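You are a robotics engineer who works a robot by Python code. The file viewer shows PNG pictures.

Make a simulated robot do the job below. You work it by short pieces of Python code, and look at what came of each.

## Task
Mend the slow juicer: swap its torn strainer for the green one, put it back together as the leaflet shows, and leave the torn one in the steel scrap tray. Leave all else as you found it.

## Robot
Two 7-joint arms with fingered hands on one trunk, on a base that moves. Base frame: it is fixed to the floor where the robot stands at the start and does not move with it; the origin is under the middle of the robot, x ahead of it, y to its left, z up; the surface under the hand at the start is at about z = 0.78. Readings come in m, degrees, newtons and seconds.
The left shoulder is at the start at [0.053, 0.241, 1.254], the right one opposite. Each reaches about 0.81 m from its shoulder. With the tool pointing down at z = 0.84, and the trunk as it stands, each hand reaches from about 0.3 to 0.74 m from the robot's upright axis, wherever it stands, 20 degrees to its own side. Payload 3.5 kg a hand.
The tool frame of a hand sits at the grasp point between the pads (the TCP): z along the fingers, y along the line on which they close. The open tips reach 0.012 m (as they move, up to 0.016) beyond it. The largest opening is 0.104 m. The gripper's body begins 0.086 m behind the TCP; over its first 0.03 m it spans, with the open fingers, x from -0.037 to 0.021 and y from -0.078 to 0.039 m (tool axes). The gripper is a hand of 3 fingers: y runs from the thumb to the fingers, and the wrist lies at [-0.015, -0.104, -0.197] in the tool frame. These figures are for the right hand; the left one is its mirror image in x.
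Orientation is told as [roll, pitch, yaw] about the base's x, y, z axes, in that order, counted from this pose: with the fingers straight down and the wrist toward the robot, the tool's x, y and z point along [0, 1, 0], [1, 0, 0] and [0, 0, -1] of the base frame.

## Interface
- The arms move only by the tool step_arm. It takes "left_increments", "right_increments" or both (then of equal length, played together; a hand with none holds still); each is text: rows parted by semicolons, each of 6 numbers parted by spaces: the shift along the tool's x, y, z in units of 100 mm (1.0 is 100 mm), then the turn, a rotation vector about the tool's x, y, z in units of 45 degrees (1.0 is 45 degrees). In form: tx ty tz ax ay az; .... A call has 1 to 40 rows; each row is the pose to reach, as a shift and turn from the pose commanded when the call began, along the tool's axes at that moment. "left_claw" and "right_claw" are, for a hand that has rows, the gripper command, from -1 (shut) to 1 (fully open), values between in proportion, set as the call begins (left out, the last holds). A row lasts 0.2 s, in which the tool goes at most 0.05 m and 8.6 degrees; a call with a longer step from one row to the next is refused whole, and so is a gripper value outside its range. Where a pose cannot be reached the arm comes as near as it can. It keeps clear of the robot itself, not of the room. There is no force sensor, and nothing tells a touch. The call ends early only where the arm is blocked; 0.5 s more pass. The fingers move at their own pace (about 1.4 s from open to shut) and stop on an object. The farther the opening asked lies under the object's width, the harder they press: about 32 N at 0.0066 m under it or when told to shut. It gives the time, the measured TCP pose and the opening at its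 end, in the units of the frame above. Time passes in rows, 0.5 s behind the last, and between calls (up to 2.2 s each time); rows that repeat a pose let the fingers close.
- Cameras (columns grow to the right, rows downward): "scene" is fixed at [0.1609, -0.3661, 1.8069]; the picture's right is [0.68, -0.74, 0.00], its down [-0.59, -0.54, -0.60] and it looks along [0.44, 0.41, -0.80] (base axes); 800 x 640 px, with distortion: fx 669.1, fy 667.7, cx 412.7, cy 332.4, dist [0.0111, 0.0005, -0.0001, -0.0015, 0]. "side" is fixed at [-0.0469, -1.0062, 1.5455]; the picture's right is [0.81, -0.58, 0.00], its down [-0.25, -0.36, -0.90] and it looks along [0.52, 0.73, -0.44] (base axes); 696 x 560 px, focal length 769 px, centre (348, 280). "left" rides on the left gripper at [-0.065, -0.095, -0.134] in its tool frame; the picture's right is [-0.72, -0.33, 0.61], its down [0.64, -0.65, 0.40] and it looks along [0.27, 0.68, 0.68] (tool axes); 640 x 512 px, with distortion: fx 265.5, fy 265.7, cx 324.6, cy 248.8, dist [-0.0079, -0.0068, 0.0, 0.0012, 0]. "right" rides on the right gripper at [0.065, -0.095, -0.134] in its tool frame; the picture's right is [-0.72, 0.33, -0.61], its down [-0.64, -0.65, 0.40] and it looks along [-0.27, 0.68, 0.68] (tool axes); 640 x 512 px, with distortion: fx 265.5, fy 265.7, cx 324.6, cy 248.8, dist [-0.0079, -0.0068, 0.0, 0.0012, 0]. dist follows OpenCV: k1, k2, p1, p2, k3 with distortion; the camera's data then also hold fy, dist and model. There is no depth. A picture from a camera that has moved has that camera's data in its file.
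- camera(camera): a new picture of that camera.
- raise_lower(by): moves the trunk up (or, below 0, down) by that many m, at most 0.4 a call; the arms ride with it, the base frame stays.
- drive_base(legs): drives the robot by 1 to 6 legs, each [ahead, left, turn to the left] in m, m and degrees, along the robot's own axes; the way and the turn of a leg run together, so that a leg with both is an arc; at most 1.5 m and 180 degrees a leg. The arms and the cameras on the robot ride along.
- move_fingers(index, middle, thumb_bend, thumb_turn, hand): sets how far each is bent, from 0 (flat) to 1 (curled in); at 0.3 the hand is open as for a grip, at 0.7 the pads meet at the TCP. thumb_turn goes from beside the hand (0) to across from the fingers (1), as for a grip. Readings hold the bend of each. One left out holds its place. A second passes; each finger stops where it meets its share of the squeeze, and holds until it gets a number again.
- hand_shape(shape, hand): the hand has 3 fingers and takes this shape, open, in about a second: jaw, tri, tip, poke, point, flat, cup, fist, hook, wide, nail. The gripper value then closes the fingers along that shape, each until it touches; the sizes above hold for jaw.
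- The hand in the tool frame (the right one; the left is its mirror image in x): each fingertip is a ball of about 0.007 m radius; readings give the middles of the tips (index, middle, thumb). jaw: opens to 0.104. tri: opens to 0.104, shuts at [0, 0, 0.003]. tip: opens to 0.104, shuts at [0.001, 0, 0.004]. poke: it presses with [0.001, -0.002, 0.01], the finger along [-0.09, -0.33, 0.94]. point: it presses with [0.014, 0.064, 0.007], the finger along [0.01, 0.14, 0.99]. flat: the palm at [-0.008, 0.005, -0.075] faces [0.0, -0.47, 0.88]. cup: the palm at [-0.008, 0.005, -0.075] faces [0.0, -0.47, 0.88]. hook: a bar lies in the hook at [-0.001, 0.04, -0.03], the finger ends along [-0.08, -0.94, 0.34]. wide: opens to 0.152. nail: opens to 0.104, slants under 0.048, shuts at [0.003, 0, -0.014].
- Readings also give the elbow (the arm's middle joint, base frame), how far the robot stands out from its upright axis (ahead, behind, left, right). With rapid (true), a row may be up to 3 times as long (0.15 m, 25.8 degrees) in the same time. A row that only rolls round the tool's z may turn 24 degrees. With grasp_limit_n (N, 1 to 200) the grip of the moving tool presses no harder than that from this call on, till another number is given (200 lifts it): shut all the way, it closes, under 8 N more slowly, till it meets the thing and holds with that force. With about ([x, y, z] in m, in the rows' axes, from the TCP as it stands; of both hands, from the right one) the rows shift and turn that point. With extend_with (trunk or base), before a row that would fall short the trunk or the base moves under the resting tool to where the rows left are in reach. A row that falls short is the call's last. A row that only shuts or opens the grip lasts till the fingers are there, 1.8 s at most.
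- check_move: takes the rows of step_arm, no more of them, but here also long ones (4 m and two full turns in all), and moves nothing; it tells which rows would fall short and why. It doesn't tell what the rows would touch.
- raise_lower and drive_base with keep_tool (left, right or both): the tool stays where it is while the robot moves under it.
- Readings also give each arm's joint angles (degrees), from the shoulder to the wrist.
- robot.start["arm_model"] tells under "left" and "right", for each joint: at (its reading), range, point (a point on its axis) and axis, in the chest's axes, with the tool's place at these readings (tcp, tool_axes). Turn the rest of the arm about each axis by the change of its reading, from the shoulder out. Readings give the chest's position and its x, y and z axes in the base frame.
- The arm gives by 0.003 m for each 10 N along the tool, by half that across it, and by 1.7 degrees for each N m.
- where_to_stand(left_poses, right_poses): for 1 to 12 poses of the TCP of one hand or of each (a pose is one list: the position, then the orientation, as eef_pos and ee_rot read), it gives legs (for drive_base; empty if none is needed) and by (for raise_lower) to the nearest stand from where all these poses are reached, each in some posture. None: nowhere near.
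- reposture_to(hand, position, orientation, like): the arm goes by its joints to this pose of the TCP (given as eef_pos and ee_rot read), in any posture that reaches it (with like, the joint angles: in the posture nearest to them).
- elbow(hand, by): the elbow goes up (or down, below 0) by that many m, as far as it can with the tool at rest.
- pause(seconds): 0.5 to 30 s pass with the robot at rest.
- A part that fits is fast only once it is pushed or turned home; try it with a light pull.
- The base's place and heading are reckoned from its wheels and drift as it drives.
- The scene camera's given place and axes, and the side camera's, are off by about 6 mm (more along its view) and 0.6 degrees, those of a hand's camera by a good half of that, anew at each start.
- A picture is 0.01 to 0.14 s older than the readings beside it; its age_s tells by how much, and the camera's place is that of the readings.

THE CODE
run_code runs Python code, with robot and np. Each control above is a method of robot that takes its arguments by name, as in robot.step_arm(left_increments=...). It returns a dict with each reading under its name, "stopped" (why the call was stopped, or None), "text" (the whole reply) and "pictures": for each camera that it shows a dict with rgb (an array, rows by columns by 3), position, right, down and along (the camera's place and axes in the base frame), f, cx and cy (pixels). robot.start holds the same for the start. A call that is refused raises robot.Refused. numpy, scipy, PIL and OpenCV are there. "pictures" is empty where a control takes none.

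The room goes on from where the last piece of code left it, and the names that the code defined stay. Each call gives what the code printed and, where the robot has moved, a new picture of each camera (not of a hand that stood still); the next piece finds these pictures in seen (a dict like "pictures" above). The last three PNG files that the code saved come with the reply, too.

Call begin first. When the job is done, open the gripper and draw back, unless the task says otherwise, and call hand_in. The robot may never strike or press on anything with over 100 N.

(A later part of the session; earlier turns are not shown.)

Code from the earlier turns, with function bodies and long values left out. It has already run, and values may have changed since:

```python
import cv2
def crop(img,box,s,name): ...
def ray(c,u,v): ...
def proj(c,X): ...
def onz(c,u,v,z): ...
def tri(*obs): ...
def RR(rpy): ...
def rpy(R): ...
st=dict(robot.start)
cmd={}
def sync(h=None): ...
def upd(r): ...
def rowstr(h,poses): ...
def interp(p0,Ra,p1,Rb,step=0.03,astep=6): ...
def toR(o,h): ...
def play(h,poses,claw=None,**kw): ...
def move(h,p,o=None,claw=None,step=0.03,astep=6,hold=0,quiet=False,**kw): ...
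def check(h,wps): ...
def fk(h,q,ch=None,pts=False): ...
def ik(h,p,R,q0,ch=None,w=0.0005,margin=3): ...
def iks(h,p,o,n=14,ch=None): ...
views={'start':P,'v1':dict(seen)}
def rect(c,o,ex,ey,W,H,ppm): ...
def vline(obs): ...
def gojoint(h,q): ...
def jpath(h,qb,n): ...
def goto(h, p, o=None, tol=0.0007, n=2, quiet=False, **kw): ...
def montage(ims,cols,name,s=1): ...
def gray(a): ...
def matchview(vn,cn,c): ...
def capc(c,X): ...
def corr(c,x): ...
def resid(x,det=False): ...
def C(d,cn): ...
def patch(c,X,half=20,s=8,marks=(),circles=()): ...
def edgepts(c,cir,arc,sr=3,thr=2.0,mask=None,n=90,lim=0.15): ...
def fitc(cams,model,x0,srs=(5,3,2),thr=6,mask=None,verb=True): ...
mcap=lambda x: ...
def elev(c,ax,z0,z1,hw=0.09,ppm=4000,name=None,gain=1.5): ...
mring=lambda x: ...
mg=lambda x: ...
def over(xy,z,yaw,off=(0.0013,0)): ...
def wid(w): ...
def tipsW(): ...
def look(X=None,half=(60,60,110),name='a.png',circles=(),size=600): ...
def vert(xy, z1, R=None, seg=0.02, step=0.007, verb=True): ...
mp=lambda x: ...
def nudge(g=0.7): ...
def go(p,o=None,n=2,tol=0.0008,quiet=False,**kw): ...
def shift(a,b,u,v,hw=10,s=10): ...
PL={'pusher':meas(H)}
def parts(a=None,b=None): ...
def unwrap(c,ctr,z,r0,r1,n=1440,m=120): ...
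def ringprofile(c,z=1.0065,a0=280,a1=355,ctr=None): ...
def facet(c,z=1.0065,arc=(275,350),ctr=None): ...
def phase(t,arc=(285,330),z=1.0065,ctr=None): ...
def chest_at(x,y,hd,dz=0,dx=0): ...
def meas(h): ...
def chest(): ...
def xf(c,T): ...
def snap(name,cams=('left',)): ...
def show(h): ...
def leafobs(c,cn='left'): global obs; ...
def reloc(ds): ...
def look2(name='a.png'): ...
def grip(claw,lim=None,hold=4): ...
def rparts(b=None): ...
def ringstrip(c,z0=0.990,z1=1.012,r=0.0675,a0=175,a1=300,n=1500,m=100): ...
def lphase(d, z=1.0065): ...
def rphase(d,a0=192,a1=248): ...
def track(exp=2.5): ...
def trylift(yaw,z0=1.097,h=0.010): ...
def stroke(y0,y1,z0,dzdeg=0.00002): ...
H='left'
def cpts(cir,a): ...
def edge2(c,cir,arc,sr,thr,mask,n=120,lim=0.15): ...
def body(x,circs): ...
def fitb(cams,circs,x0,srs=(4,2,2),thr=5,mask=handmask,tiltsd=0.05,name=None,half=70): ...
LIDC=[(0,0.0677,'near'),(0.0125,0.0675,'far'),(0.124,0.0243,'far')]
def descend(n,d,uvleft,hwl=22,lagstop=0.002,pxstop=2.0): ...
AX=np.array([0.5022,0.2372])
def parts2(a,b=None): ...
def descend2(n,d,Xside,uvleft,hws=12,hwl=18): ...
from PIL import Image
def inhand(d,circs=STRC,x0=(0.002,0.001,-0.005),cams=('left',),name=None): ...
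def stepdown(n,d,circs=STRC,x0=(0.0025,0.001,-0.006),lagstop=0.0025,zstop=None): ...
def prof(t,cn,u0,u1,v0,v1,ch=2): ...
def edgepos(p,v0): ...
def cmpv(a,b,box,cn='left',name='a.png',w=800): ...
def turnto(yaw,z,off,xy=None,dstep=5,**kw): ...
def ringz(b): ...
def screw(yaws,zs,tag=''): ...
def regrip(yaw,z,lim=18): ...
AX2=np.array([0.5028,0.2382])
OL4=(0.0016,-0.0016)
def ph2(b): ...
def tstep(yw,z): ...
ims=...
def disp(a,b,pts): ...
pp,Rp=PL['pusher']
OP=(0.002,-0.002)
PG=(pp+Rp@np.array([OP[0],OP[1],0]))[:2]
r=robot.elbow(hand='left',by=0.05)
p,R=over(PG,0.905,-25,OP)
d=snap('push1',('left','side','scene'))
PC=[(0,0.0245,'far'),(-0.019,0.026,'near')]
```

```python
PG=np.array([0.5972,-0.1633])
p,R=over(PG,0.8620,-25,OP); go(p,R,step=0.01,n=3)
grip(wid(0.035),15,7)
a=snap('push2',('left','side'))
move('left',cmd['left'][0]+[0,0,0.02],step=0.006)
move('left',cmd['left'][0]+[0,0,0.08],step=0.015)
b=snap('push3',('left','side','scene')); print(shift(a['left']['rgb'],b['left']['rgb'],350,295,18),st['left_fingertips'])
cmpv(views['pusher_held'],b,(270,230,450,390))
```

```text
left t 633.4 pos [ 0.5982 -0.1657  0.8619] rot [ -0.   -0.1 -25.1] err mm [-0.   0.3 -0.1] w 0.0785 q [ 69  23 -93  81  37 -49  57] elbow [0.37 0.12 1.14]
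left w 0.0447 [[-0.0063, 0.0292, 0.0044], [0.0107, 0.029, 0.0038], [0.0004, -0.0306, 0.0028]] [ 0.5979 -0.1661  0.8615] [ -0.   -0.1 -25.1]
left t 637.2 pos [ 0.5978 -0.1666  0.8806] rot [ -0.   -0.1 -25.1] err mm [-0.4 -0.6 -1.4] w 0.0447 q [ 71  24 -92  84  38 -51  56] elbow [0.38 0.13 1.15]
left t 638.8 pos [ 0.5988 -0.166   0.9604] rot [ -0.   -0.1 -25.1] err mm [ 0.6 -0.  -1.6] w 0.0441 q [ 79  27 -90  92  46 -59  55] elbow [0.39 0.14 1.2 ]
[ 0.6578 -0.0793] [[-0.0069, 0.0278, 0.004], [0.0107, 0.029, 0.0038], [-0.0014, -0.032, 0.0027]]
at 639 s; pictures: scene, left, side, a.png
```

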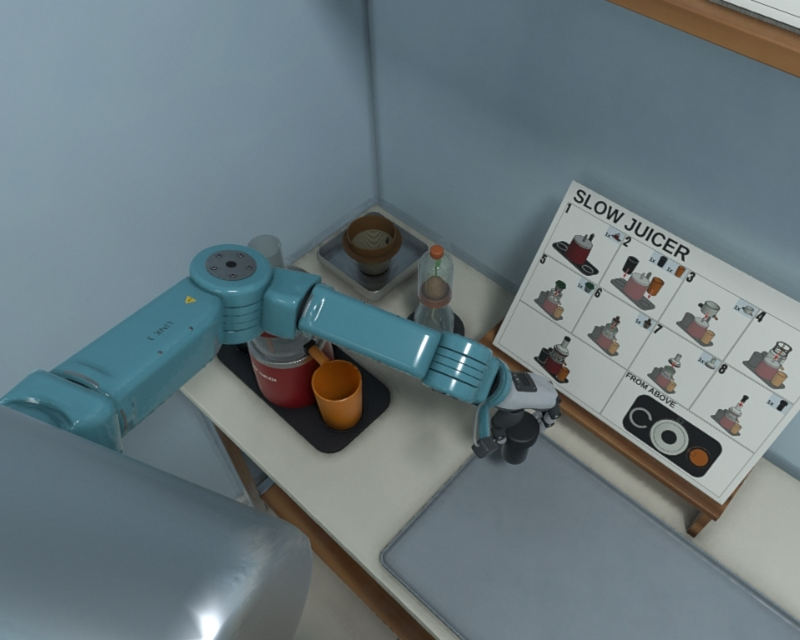

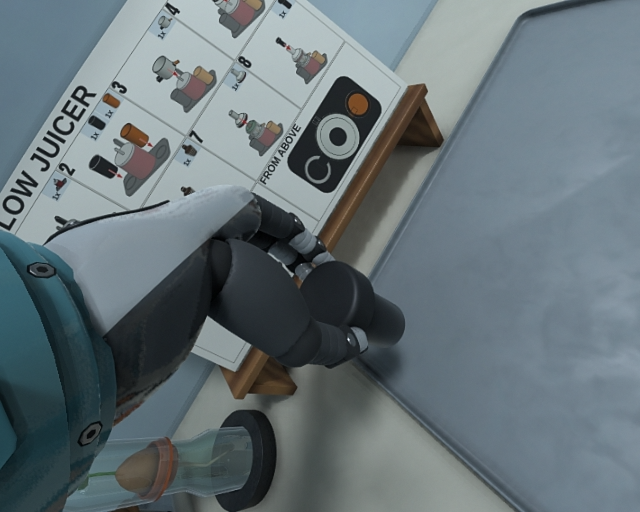

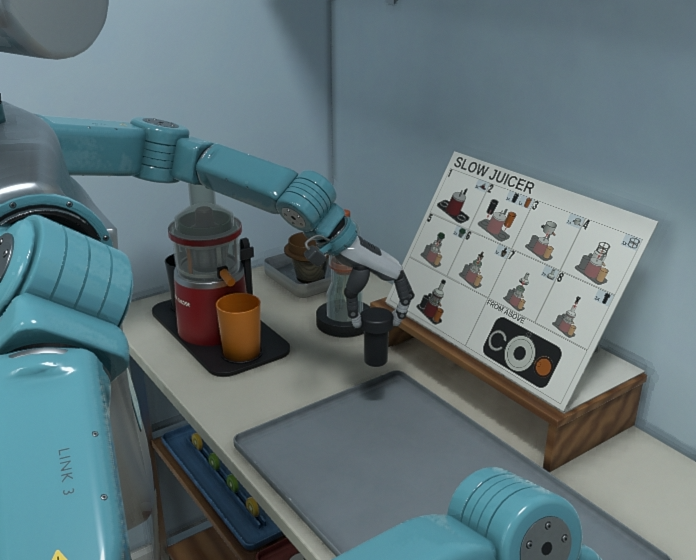

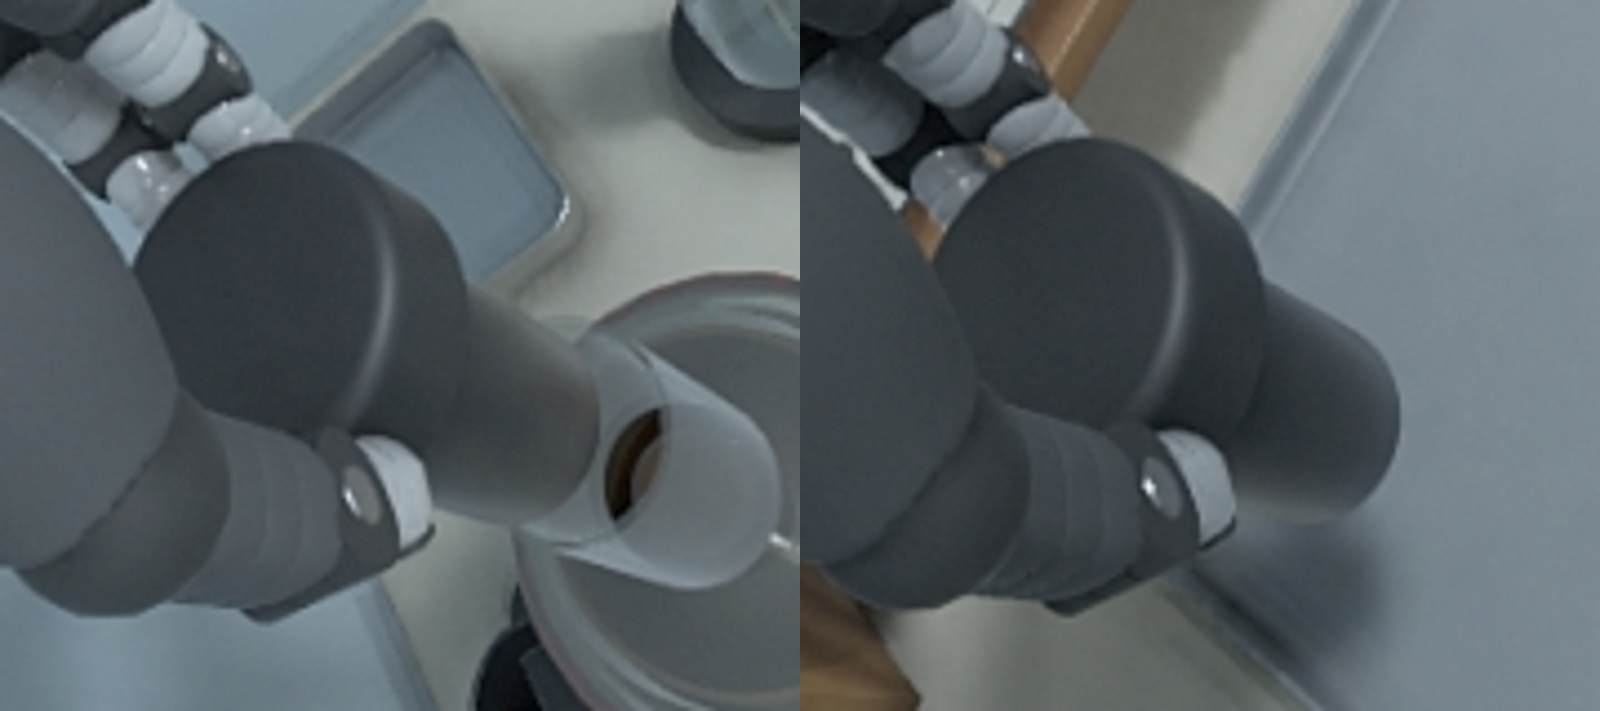

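```python
move('left',(0.58,-0.14,1.12),(0,0,-25),step=0.02)
move('left',(0.52,0.04,1.235),(0,0,-12),step=0.025)
AX3=np.array([0.5028,0.2382])
p,R=over(AX3,1.235,0,OP); go(p,R,step=0.025)
p,R=over(AX3,1.205,0,OP); go(p,R,step=0.008,n=3)
c=snap('push4',('left','side','scene')); print(shift(a['left']['rgb'],c['left']['rgb'],350,295,18),st['left_fingertips'])
def pview(c,name='a.png'):
    pm=c['pose'][0]; ims=[]
    for cn,hf in(('side',28),('scene',36),('left',55)):
        cc=C(c,cn)
        ims.append(cv2.resize(patch(cc,(AX3[0],AX3[1],1.125),hf,int(round(320/hf)),circles=[(AX3[0],AX3[1],1.1177,0.0243),(AX3[0],AX3[1],pm[2]-0.0766,0.019)]),(640,640)))
    Image.fromarray((255*(np.hstack(ims)/255.)**0.7).astype(np.uint8)).save(name)
pview(c)
```

```text
left t 641.1 pos [ 0.579  -0.1391  1.1199] rot [  0.1   0.2 -25. ] err mm [-1.   0.9 -0.1] w 0.0441 q [ 94  34 -81 103  64 -74  51] elbow [0.39 0.18 1.27]
left t 643.4 pos [0.5204 0.0389 1.2364] rot [  0.1  -0.3 -12.1] err mm [ 0.4 -1.1  1.4] w 0.0439 q [108  62 -71 117  82 -89  47] elbow [0.29 0.29 1.31]
left t 646.4 pos [0.5047 0.2369 1.2344] rot [ 0.1  0.2 -0.1] err mm [-0.1  0.7 -0.6] w 0.0438 q [104  85 -66 108  84 -88  25] elbow [0.18 0.34 1.28]
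left t 648.9 pos [0.5055 0.2365 1.2044] rot [-0.2 -0.2 -0.2] err mm [ 0.7  0.3 -0.6] w 0.0438 q [100  88 -68 111  83 -82  26] elbow [0.17 0.35 1.28]
[1.0305 0.7288] [[-0.0069, 0.0278, 0.004], [0.0107, 0.029, 0.0038], [-0.0014, -0.032, 0.0027]]
at 649 s; pictures: scene, left, side, a.png
```

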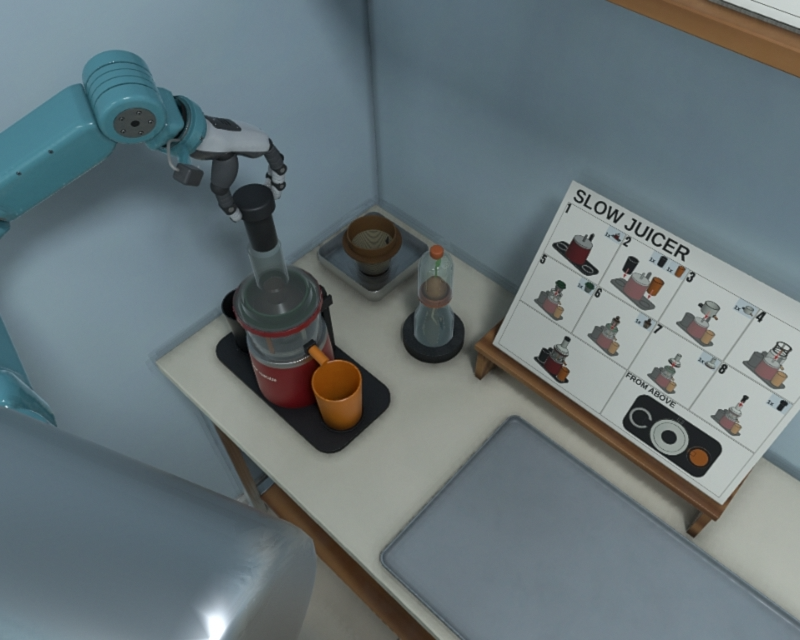

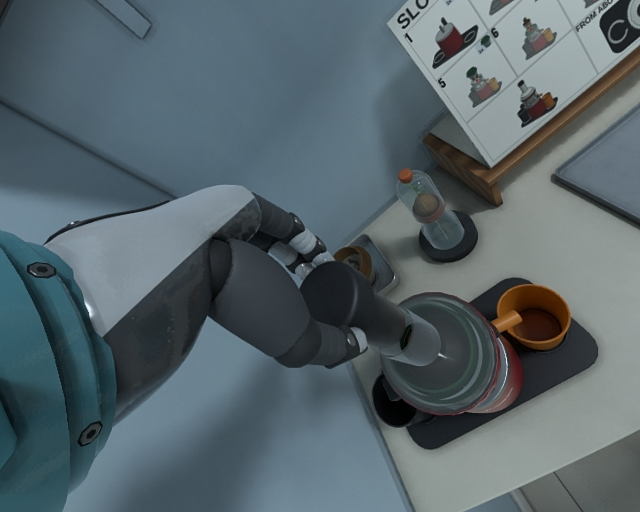

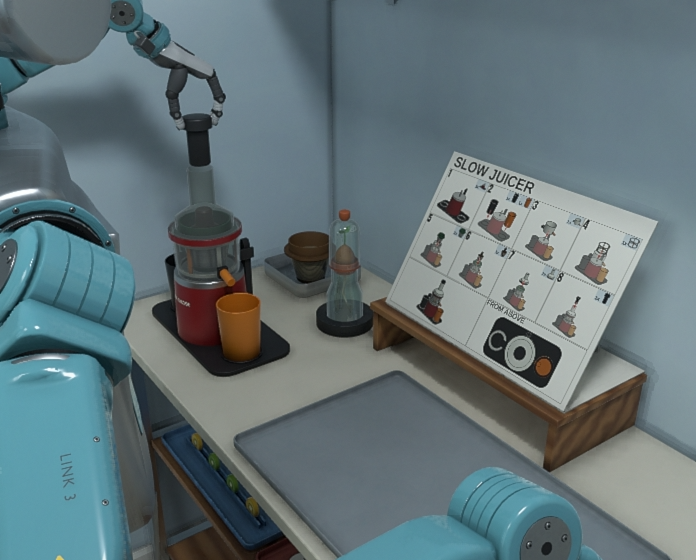

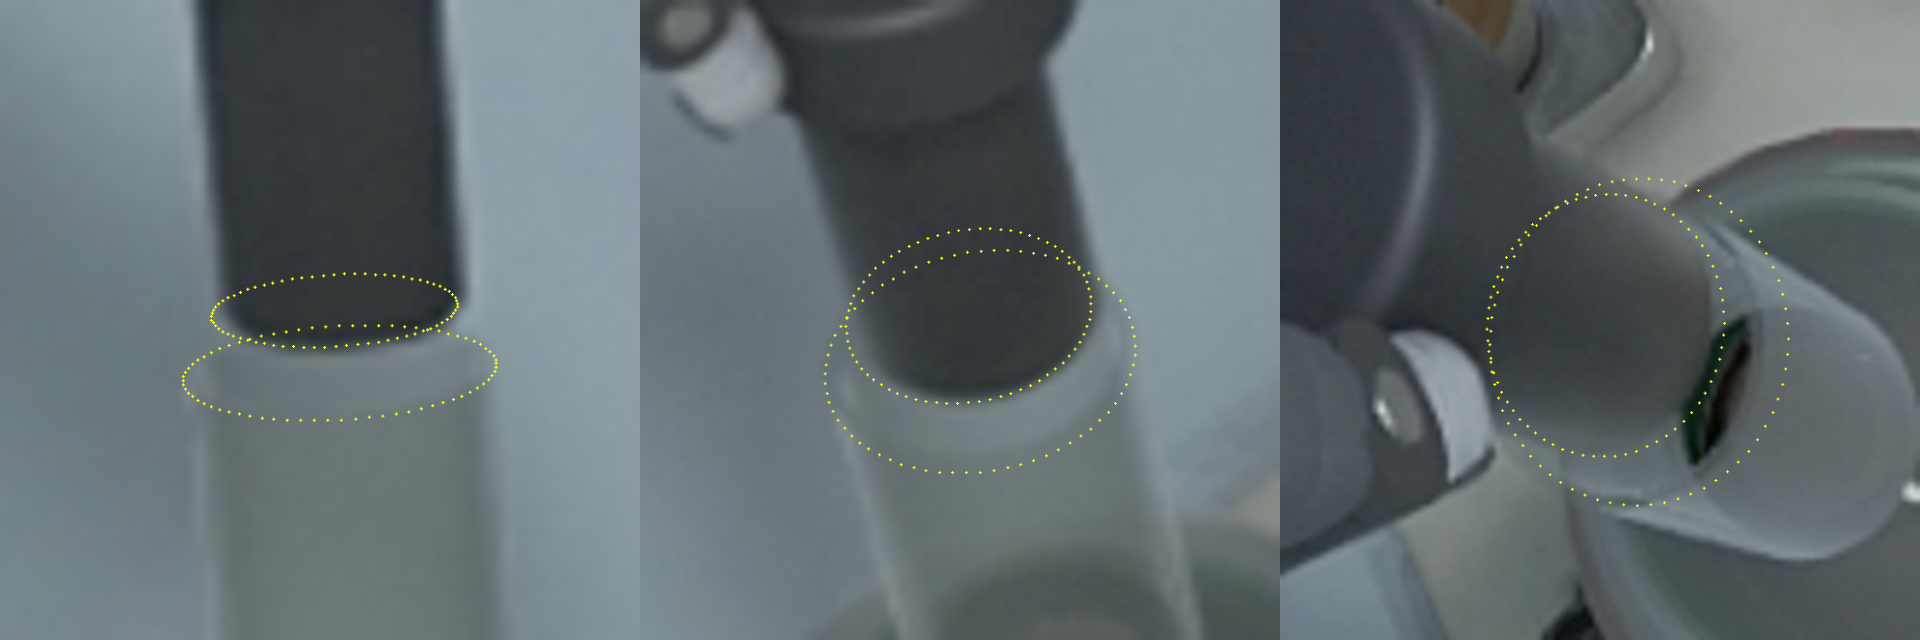

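```python
move(H,cmd[H][0]+[-0.001,0.0007,-0.004],quiet=True,step=0.003); show(H)
c=snap('push5',('left','side','scene')); pview(c,'b.png')
hit=descend(6,0.003,(335,285),14,lagstop=0.003,pxstop=2.0)
c=snap('push6',('left','side','scene')); pview(c); print(hit,st['left_fingertips']); parts(None,c)
```

```text
left t 649.6 pos [0.5053 0.2371 1.2012] rot [-0.1 -0.2 -0.3] err mm [1.5 0.2 0.2] w 0.0438 q [ 99  89 -68 111  83 -81  26] elbow [0.16 0.35 1.28]
cmd down 3.0 [0.5043 0.237  1.1976] [-0.1 -0.2 -0.3] lag -0.6 in-hand px [ 0.4 -0.3]
cmd down 6.0 [0.5033 0.2378 1.1953] [-0.1 -0.2 -0.2] lag 0.1 in-hand px [ 0.8 -1.1]
cmd down 9.0 [0.504  0.237  1.1905] [-0.1 -0.1 -0.2] lag -1.7 in-hand px [ 0.4 -1. ]
cmd down 12.0 [0.5052 0.2365 1.1884] [-0.1 -0.2 -0.2] lag -0.8 in-hand px [ 1.3 -1.5]
cmd down 15.0 [0.5046 0.2361 1.1862] [-0.1 -0.2 -0.3] lag -0.0 in-hand px [-0. -3.]
True [[-0.0069, 0.0278, 0.004], [0.0107, 0.029, 0.0038], [-0.0005, -0.0318, 0.0032]]
      spout -0.4,0.0 ringL -0.2,-0.6 bracket 0.2,-0.2 base 0.0,0.0 knob 0.2,-0.2
at 652 s; pictures: scene, left, side, b.png, a.png
```

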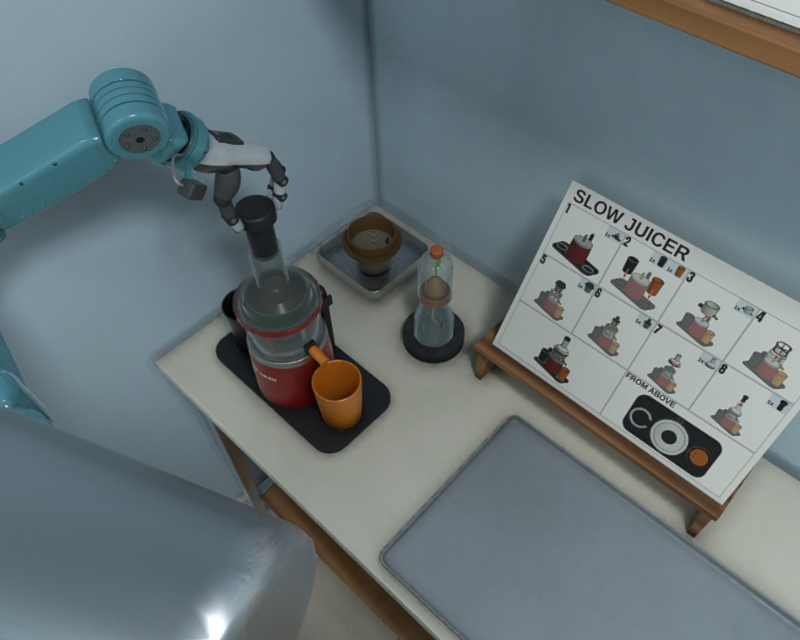

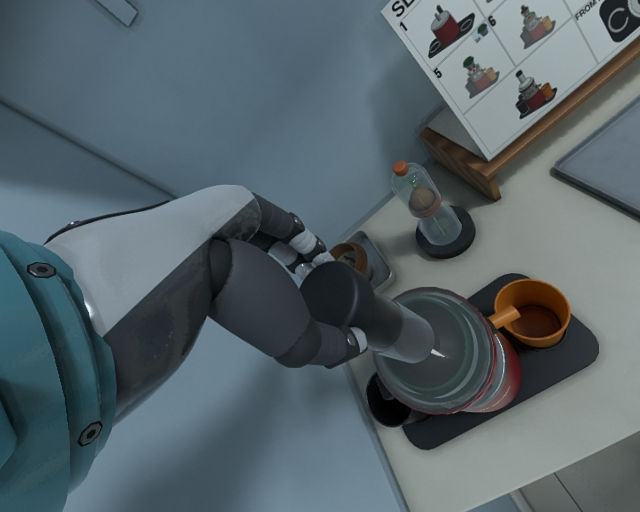

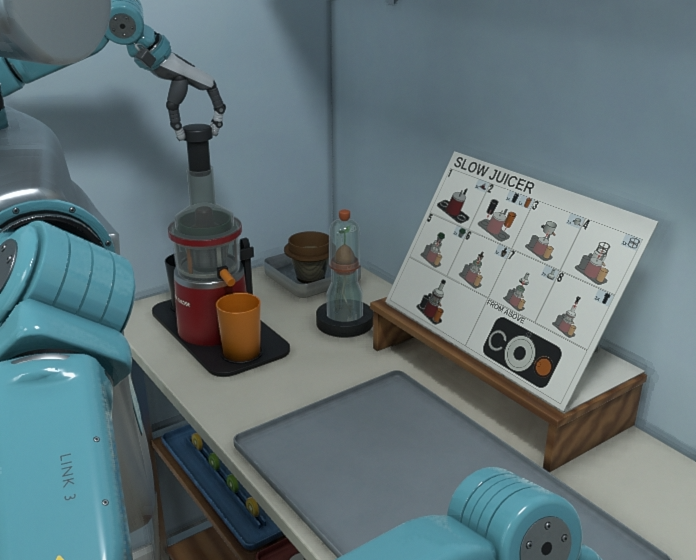

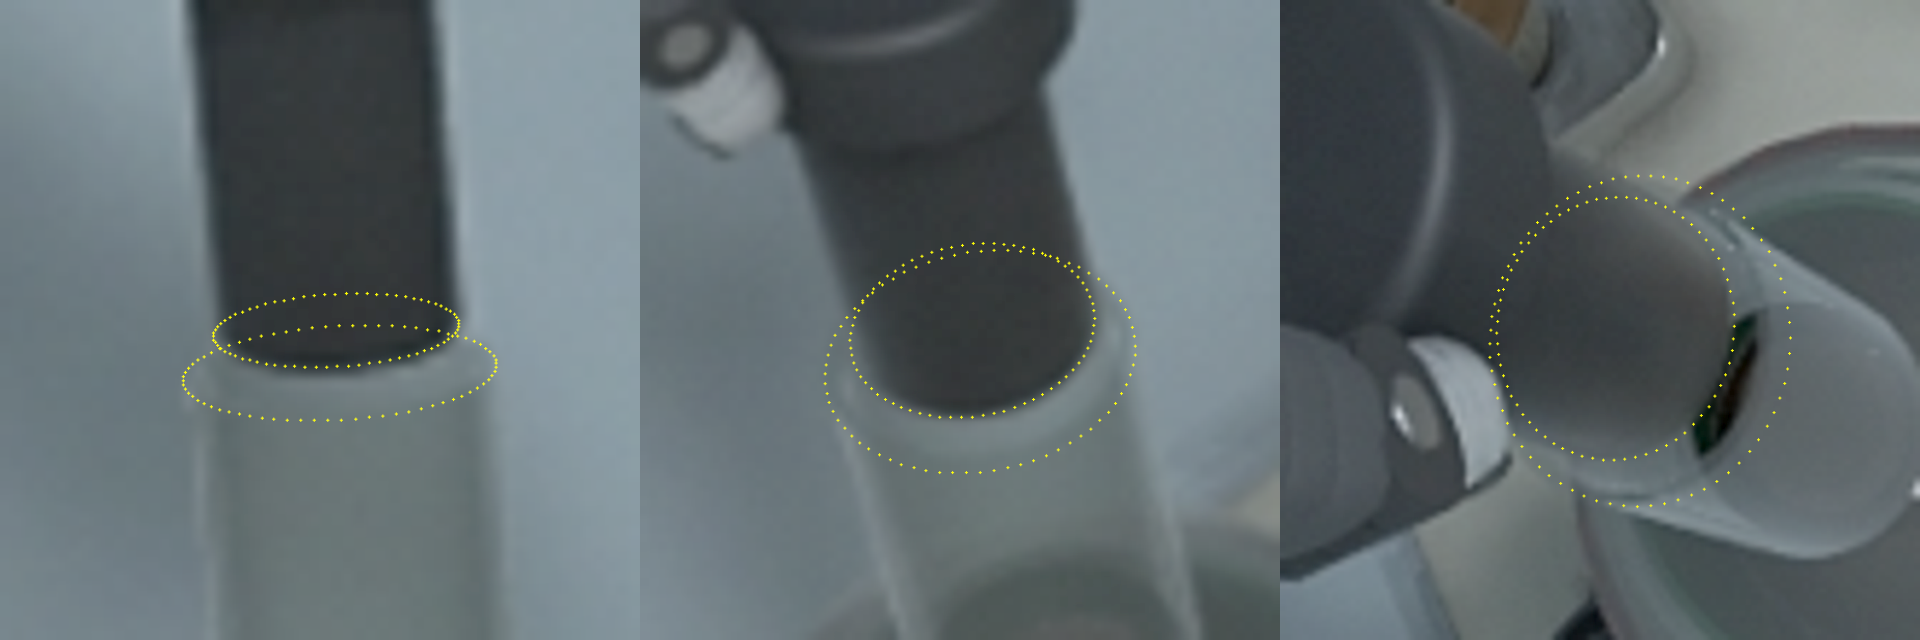

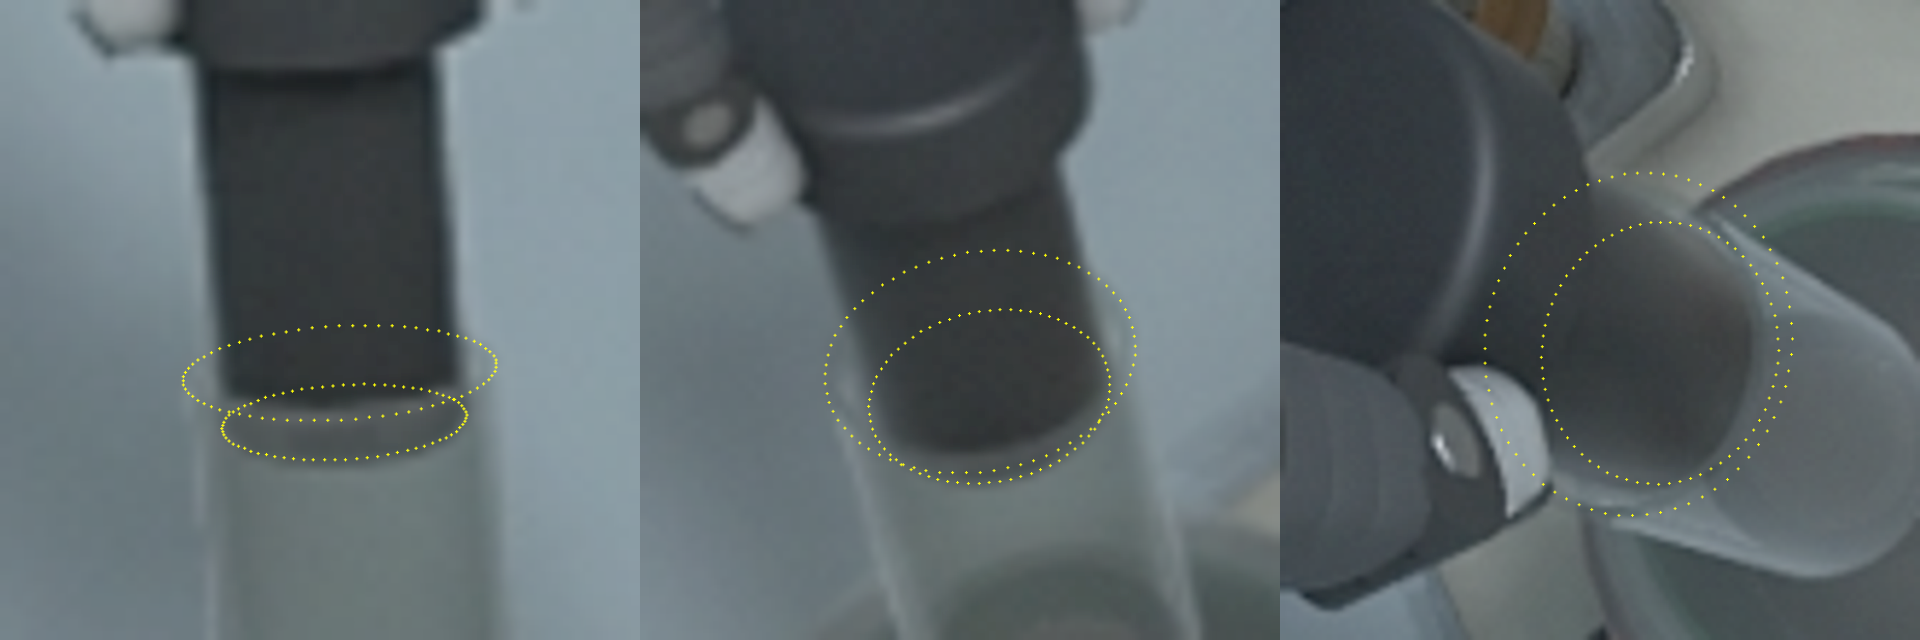

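```python
def capz(b):
    return shift(views['c2']['side']['rgb'],b['side']['rgb'],201,160,7,14)
print([k for k in views['c2']])
for z in (1.176,1.166,1.156,1.146,1.138,1.134,1.132,1.130,1.128):
    r=move(H,[cmd[H][0][0],cmd[H][0][1],z],quiet=True,step=0.004); b=snap('tmp',('left','side')); p,R=meas(H)
    print(z,p,'lag %.1f'%((p[2]-z)*1000),'in-hand',np.round(shift(c['left']['rgb'],b['left']['rgb'],345,300,24),1),np.round(np.array(st['left_fingertips'])[:,2]*1000,1))
    if r['stopped'] or p[2]-z>0.003: break
d=look((AX[0],AX[1],1.11),half=(40,50,100)); parts(None,d)
```

```text
['left', 'scene', 'side', 'pose', 'tips']
1.176 [0.5041 0.2366 1.1757] lag -0.3 in-hand [-0.   0.1] [4.  3.8 3.2]
1.166 [0.5058 0.2386 1.1658] lag -0.2 in-hand [-0.2 -0. ] [4.  3.8 3.2]
1.156 [0.5043 0.2383 1.1551] lag -0.9 in-hand [-0.2 -0.2] [4.  3.8 3.2]
1.146 [0.5045 0.2378 1.1457] lag -0.3 in-hand [-0.3 -0.3] [4.  3.8 3.2]
1.138 [0.5033 0.2384 1.1377] lag -0.3 in-hand [-0.3 -0.2] [4.  3.8 3. ]
1.134 [0.5041 0.237  1.1346] lag 0.6 in-hand [-0.3 -0.2] [4.  3.8 3. ]
1.132 [0.5035 0.2368 1.1329] lag 0.9 in-hand [-0.3 -0.1] [4.  3.8 3. ]
1.13 [0.5034 0.2363 1.1299] lag -0.1 in-hand [-0.2  0.1] [4.  3.8 3. ]
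1.128 [0.5034 0.2363 1.1297] lag 1.7 in-hand [-0.2  0. ] [4.  3.8 3. ]
      spout -0.4,-0.0 ringL -0.2,-0.6 bracket 0.2,-0.2 base 0.0,0.0 knob 12.0,4.0
at 659 s; pictures: scene, left, side, a.png
```

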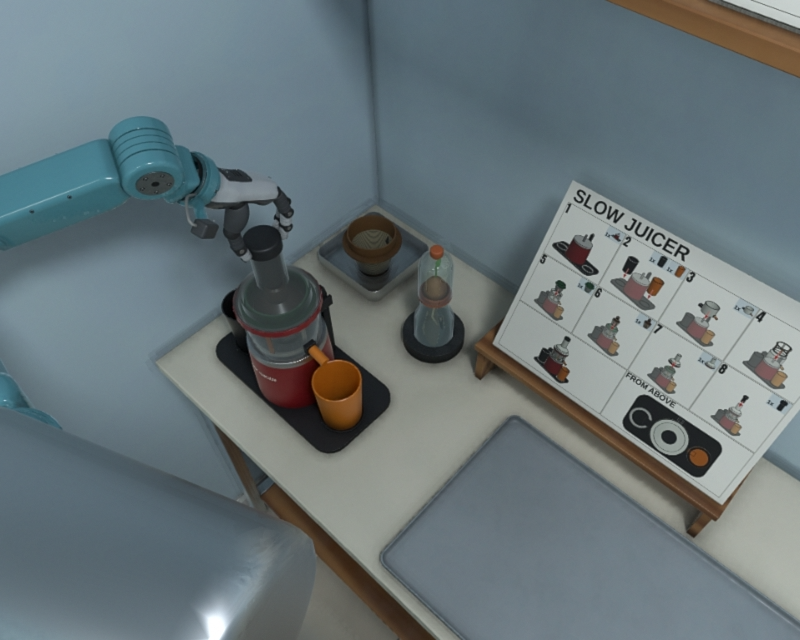

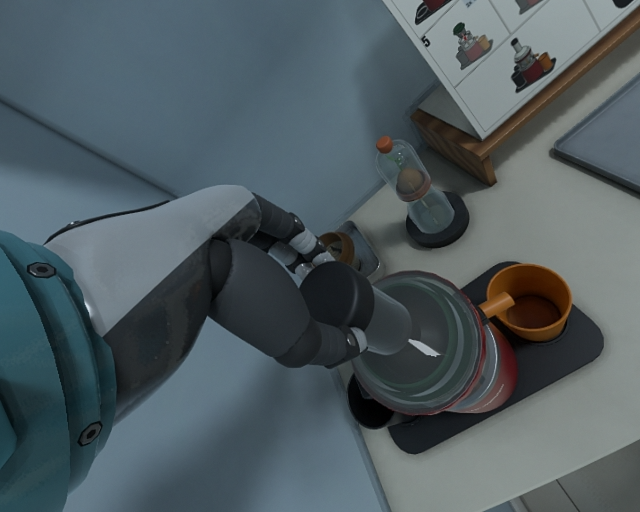

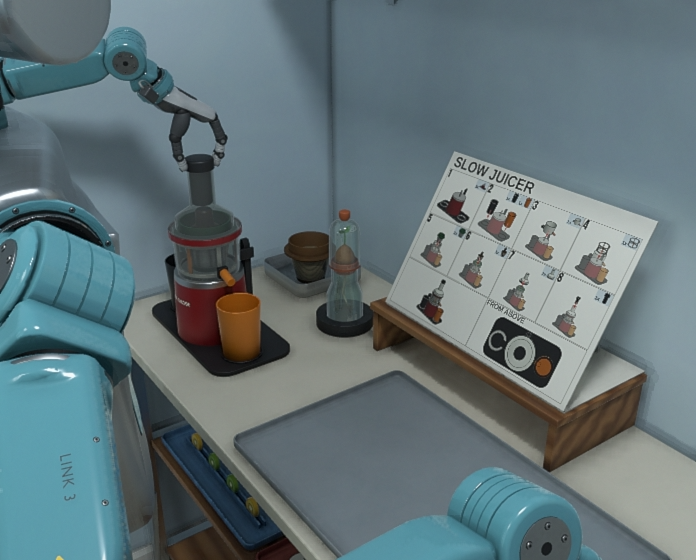

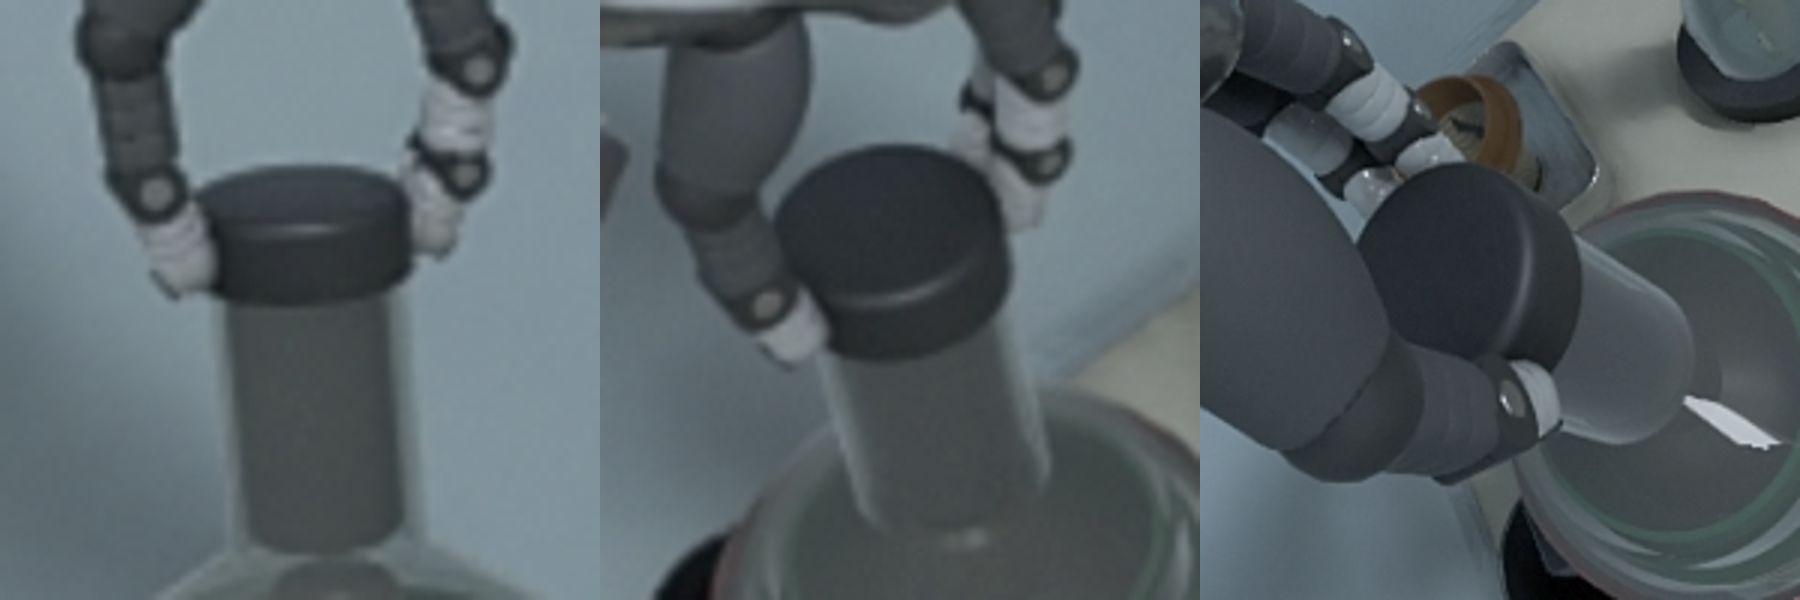

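```python
move(H,cmd[H][0]+[0,0,0.0015],quiet=True)
grip(wid(0.085),None,3)
move(H,cmd[H][0]+[0,0,0.04],step=0.008)
move(H,cmd[H][0]+[0,0,0.06],step=0.02,claw=1)
d1=snap('done1',('left','side','scene'))
move(H,(0.46,0.05,1.25),(0,0,-10),step=0.025)
d=snap('done2',('left','side','scene'))
s=views['start']; print([k for k in s])
for nm,t in (('above',d1),):
    for cn,u,v,hw,lab in (('side',200,162,14,'cap'),('side',204,238,30,'ring'),('side',228,277,7,'spout'),('side',195,315,18,'base'),('side',238,325,22,'orange cup'),('side',345,290,24,'vase'),('side',169,265,7,'black cup'),('side',520,280,40,'leaflet'),('side',245,440,14,'mat'),('scene',262,242,18,'cap'),('scene',280,312,30,'ring'),('scene',338,390,26,'orange cup'),('scene',434,320,30,'vase'),('scene',232,312,10,'black cup'),('scene',335,255,14,'tray')):
        print(cn,lab,np.round(shift(views['c2'][cn]['rgb'],t[cn]['rgb'],u,v,hw,8),2), np.round(shift(s[cn]['rgb'],t[cn]['rgb'],u,v,hw,8),2) if cn in s else '')
ims=[]
for cn,box in(('side',(140,140,290,380)),('scene',(205,215,395,455))):
    ims+= [np.array(Image.fromarray(t[cn]['rgb']).crop(box).resize((int(680*(box[2]-box[0])/(box[3]-box[1])),680),Image.BICUBIC)) for t in(s if cn in s else views['c2'],d1)]
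Image.fromarray((255*(np.hstack(ims)/255.)**0.75).astype(np.uint8)).save('a.png')
```

```text
left w 0.0866 [[-0.0063, 0.0487, 0.0042], [0.0109, 0.0496, 0.0043], [0.0003, -0.0511, 0.0029]] [0.5042 0.2375 1.1307] [-0.1 -0.2 -0.3]
left t 662.8 pos [0.5041 0.2373 1.1691] rot [-0.1 -0.2 -0.4] err mm [ 0.3  0.4 -0.4] w 0.0866 q [ 94  91 -69 114  82 -75  27] elbow [0.15 0.35 1.28]
left t 663.7 pos [0.5042 0.2377 1.2276] rot [-0.2 -0.1 -0.4] err mm [ 0.4  0.8 -1.9] w 0.0977 q [ 99  86 -62 108  84 -86  25] elbow [0.18 0.35 1.28]
left t 666.4 pos [0.4599 0.05   1.2501] rot [  0.1  -0.1 -10.1] err mm [-0.1  0.   0.1] w 0.0977 q [104  67 -59 128  87 -98  53] elbow [0.27 0.3  1.31]
['scene', 'right', 'left', 'side']
side cap [-0.92 -0.15] [-1.97 -0.21]
side ring [-0.4  -0.16] [-0.29 -0.18]
side spout [-1.13  0.08] [-1.28 -0.03]
side base [0.04 0.01] [0.05 0.01]
side orange cup [-0.09  0.04] [-0.14  0.17]
side vase [0.03 0.06] [0.02 0.05]
side black cup [-0.13  0.17] [-0.05  0.08]
side leaflet [0. 0.] [-0.  0.]
side mat [-0.02 -0.01] [ 0.   -0.05]
scene cap [-1.18 -0.17] [-1.15 -0.21]
scene ring [-0.57 -0.45] [ 8. -3.]
scene orange cup [-0.06  0.02] [-2.87 -4.24]
scene vase [-0.   -0.01] [0.01 0.01]
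scene black cup [-0.15  0.15] [ 5. -8.]
scene tray [-0.33  0.37] [-0.37  0.36]
at 667 s; pictures: scene, left, side, a.png
```

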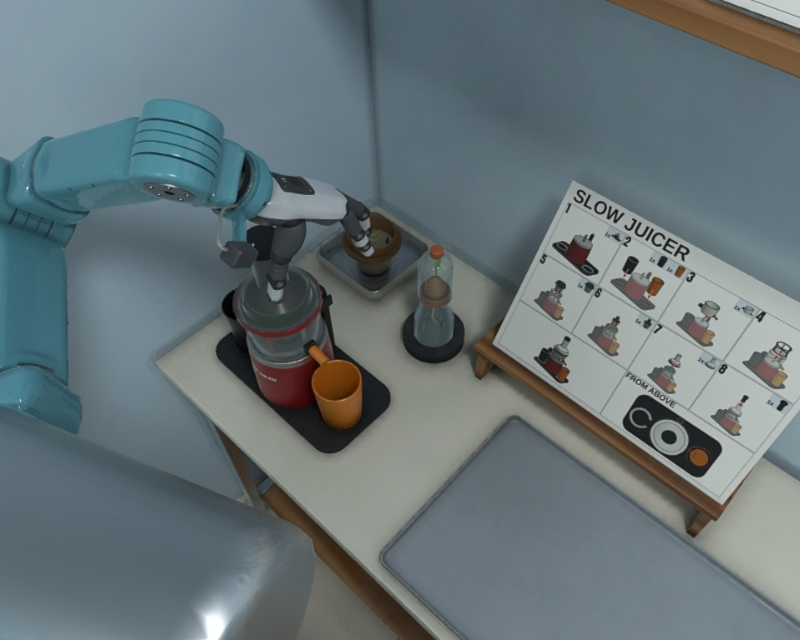

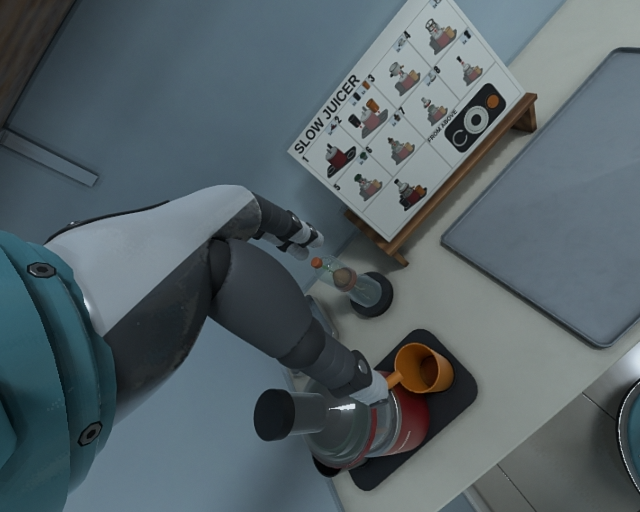

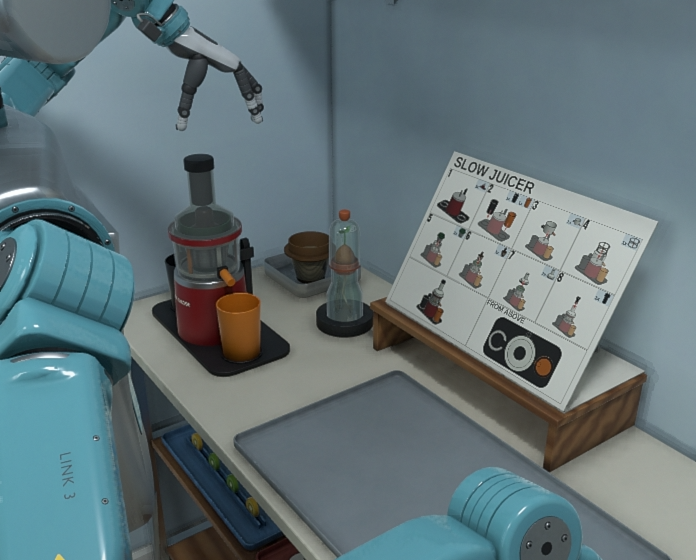

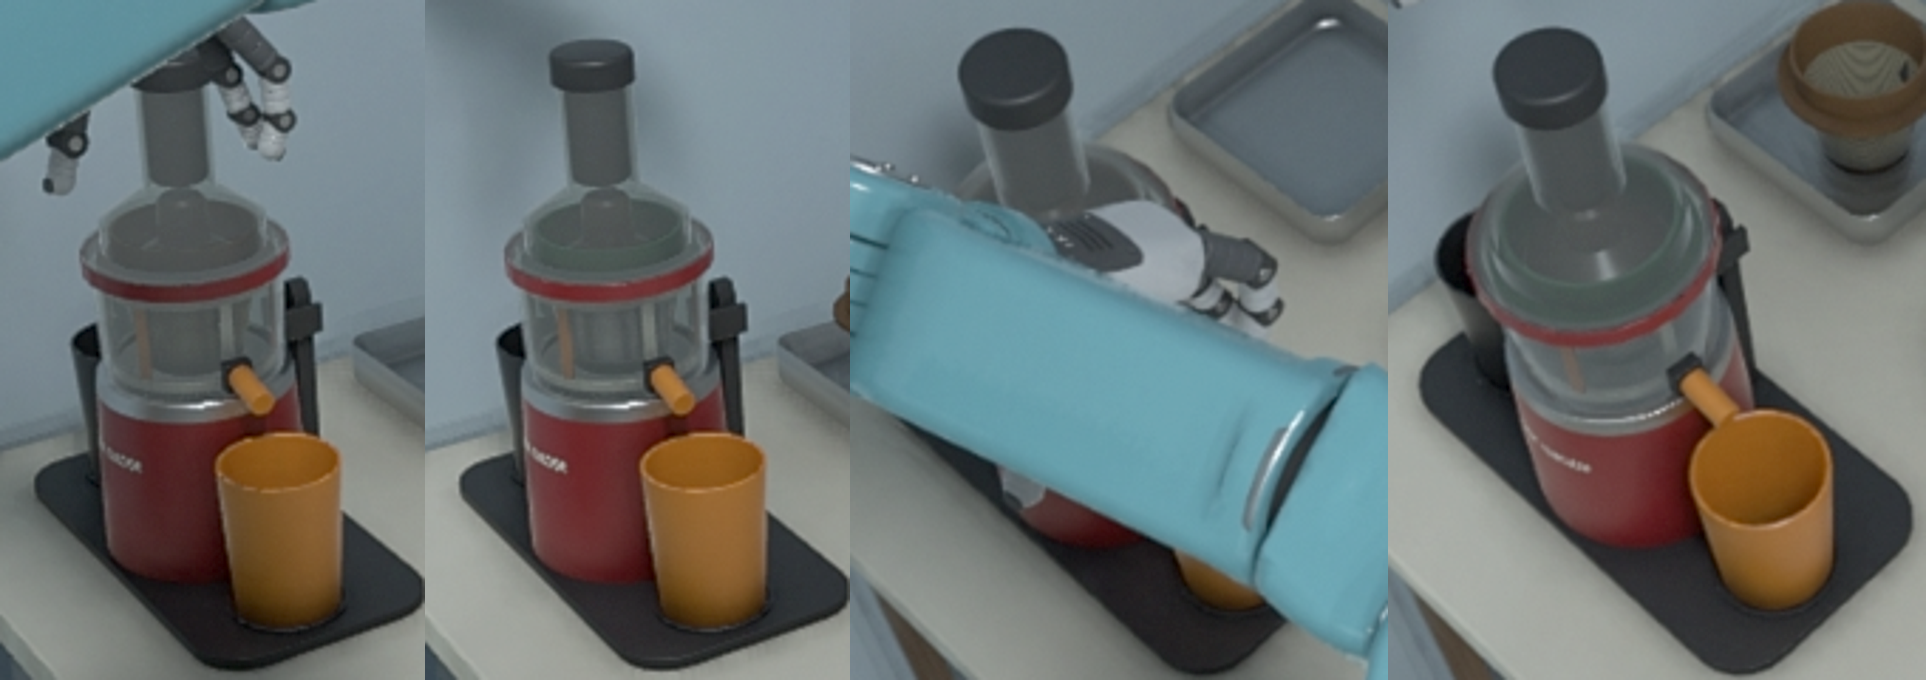

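```python
sync('right'); move('right',cmd['right'][0],cmd['right'][1],claw=1,hold=4)
move('left',(0.45,-0.12,1.18),(0,0,-25),step=0.025)
r=robot.pause(seconds=3); upd(r)
d=snap('final',('left','side','scene'))
for cn,u,v,hw,lab in (('side',200,162,14,'cap'),('side',204,238,30,'ring'),('side',228,277,7,'spout'),('side',307,255,18,'torn strainer')):
    print(lab,np.round(shift(d1[cn]['rgb'],d[cn]['rgb'],u,v,hw,8),2))
ims=[np.array(Image.fromarray(d1['scene']['rgb']).crop((305,190,445,310)).resize((700,600),Image.BICUBIC)),np.array(Image.fromarray(d['side']['rgb']).crop((140,140,380,380)).resize((600,600),Image.BICUBIC))]
Image.fromarray((255*(np.hstack(ims)/255.)**0.8).astype(np.uint8)).save('a.png')
```

```text
right t 674.9 pos [ 0.3573 -0.7965  0.9704] rot [ -0.3   0.  -35.1] err mm [-0.1  0.1  0.1] w 0.0983 q [ 148  120 -139  109 -132   65 -148] elbow [-0.01 -0.69  1.14]
left t 677.1 pos [ 0.4499 -0.1226  1.1799] rot [  0.2   0.  -25.1] err mm [-0.1 -2.6 -0.1] w 0.0977 q [ 99  39 -70 130  73 -92  68] elbow [0.37 0.2  1.3 ]
cap [0.08 0.01]
ring [-0.03 -0.06]
spout [-0.07  0.18]
torn strainer [-0.02  0.01]
at 681 s; pictures: scene, right, left, side, a.png
```

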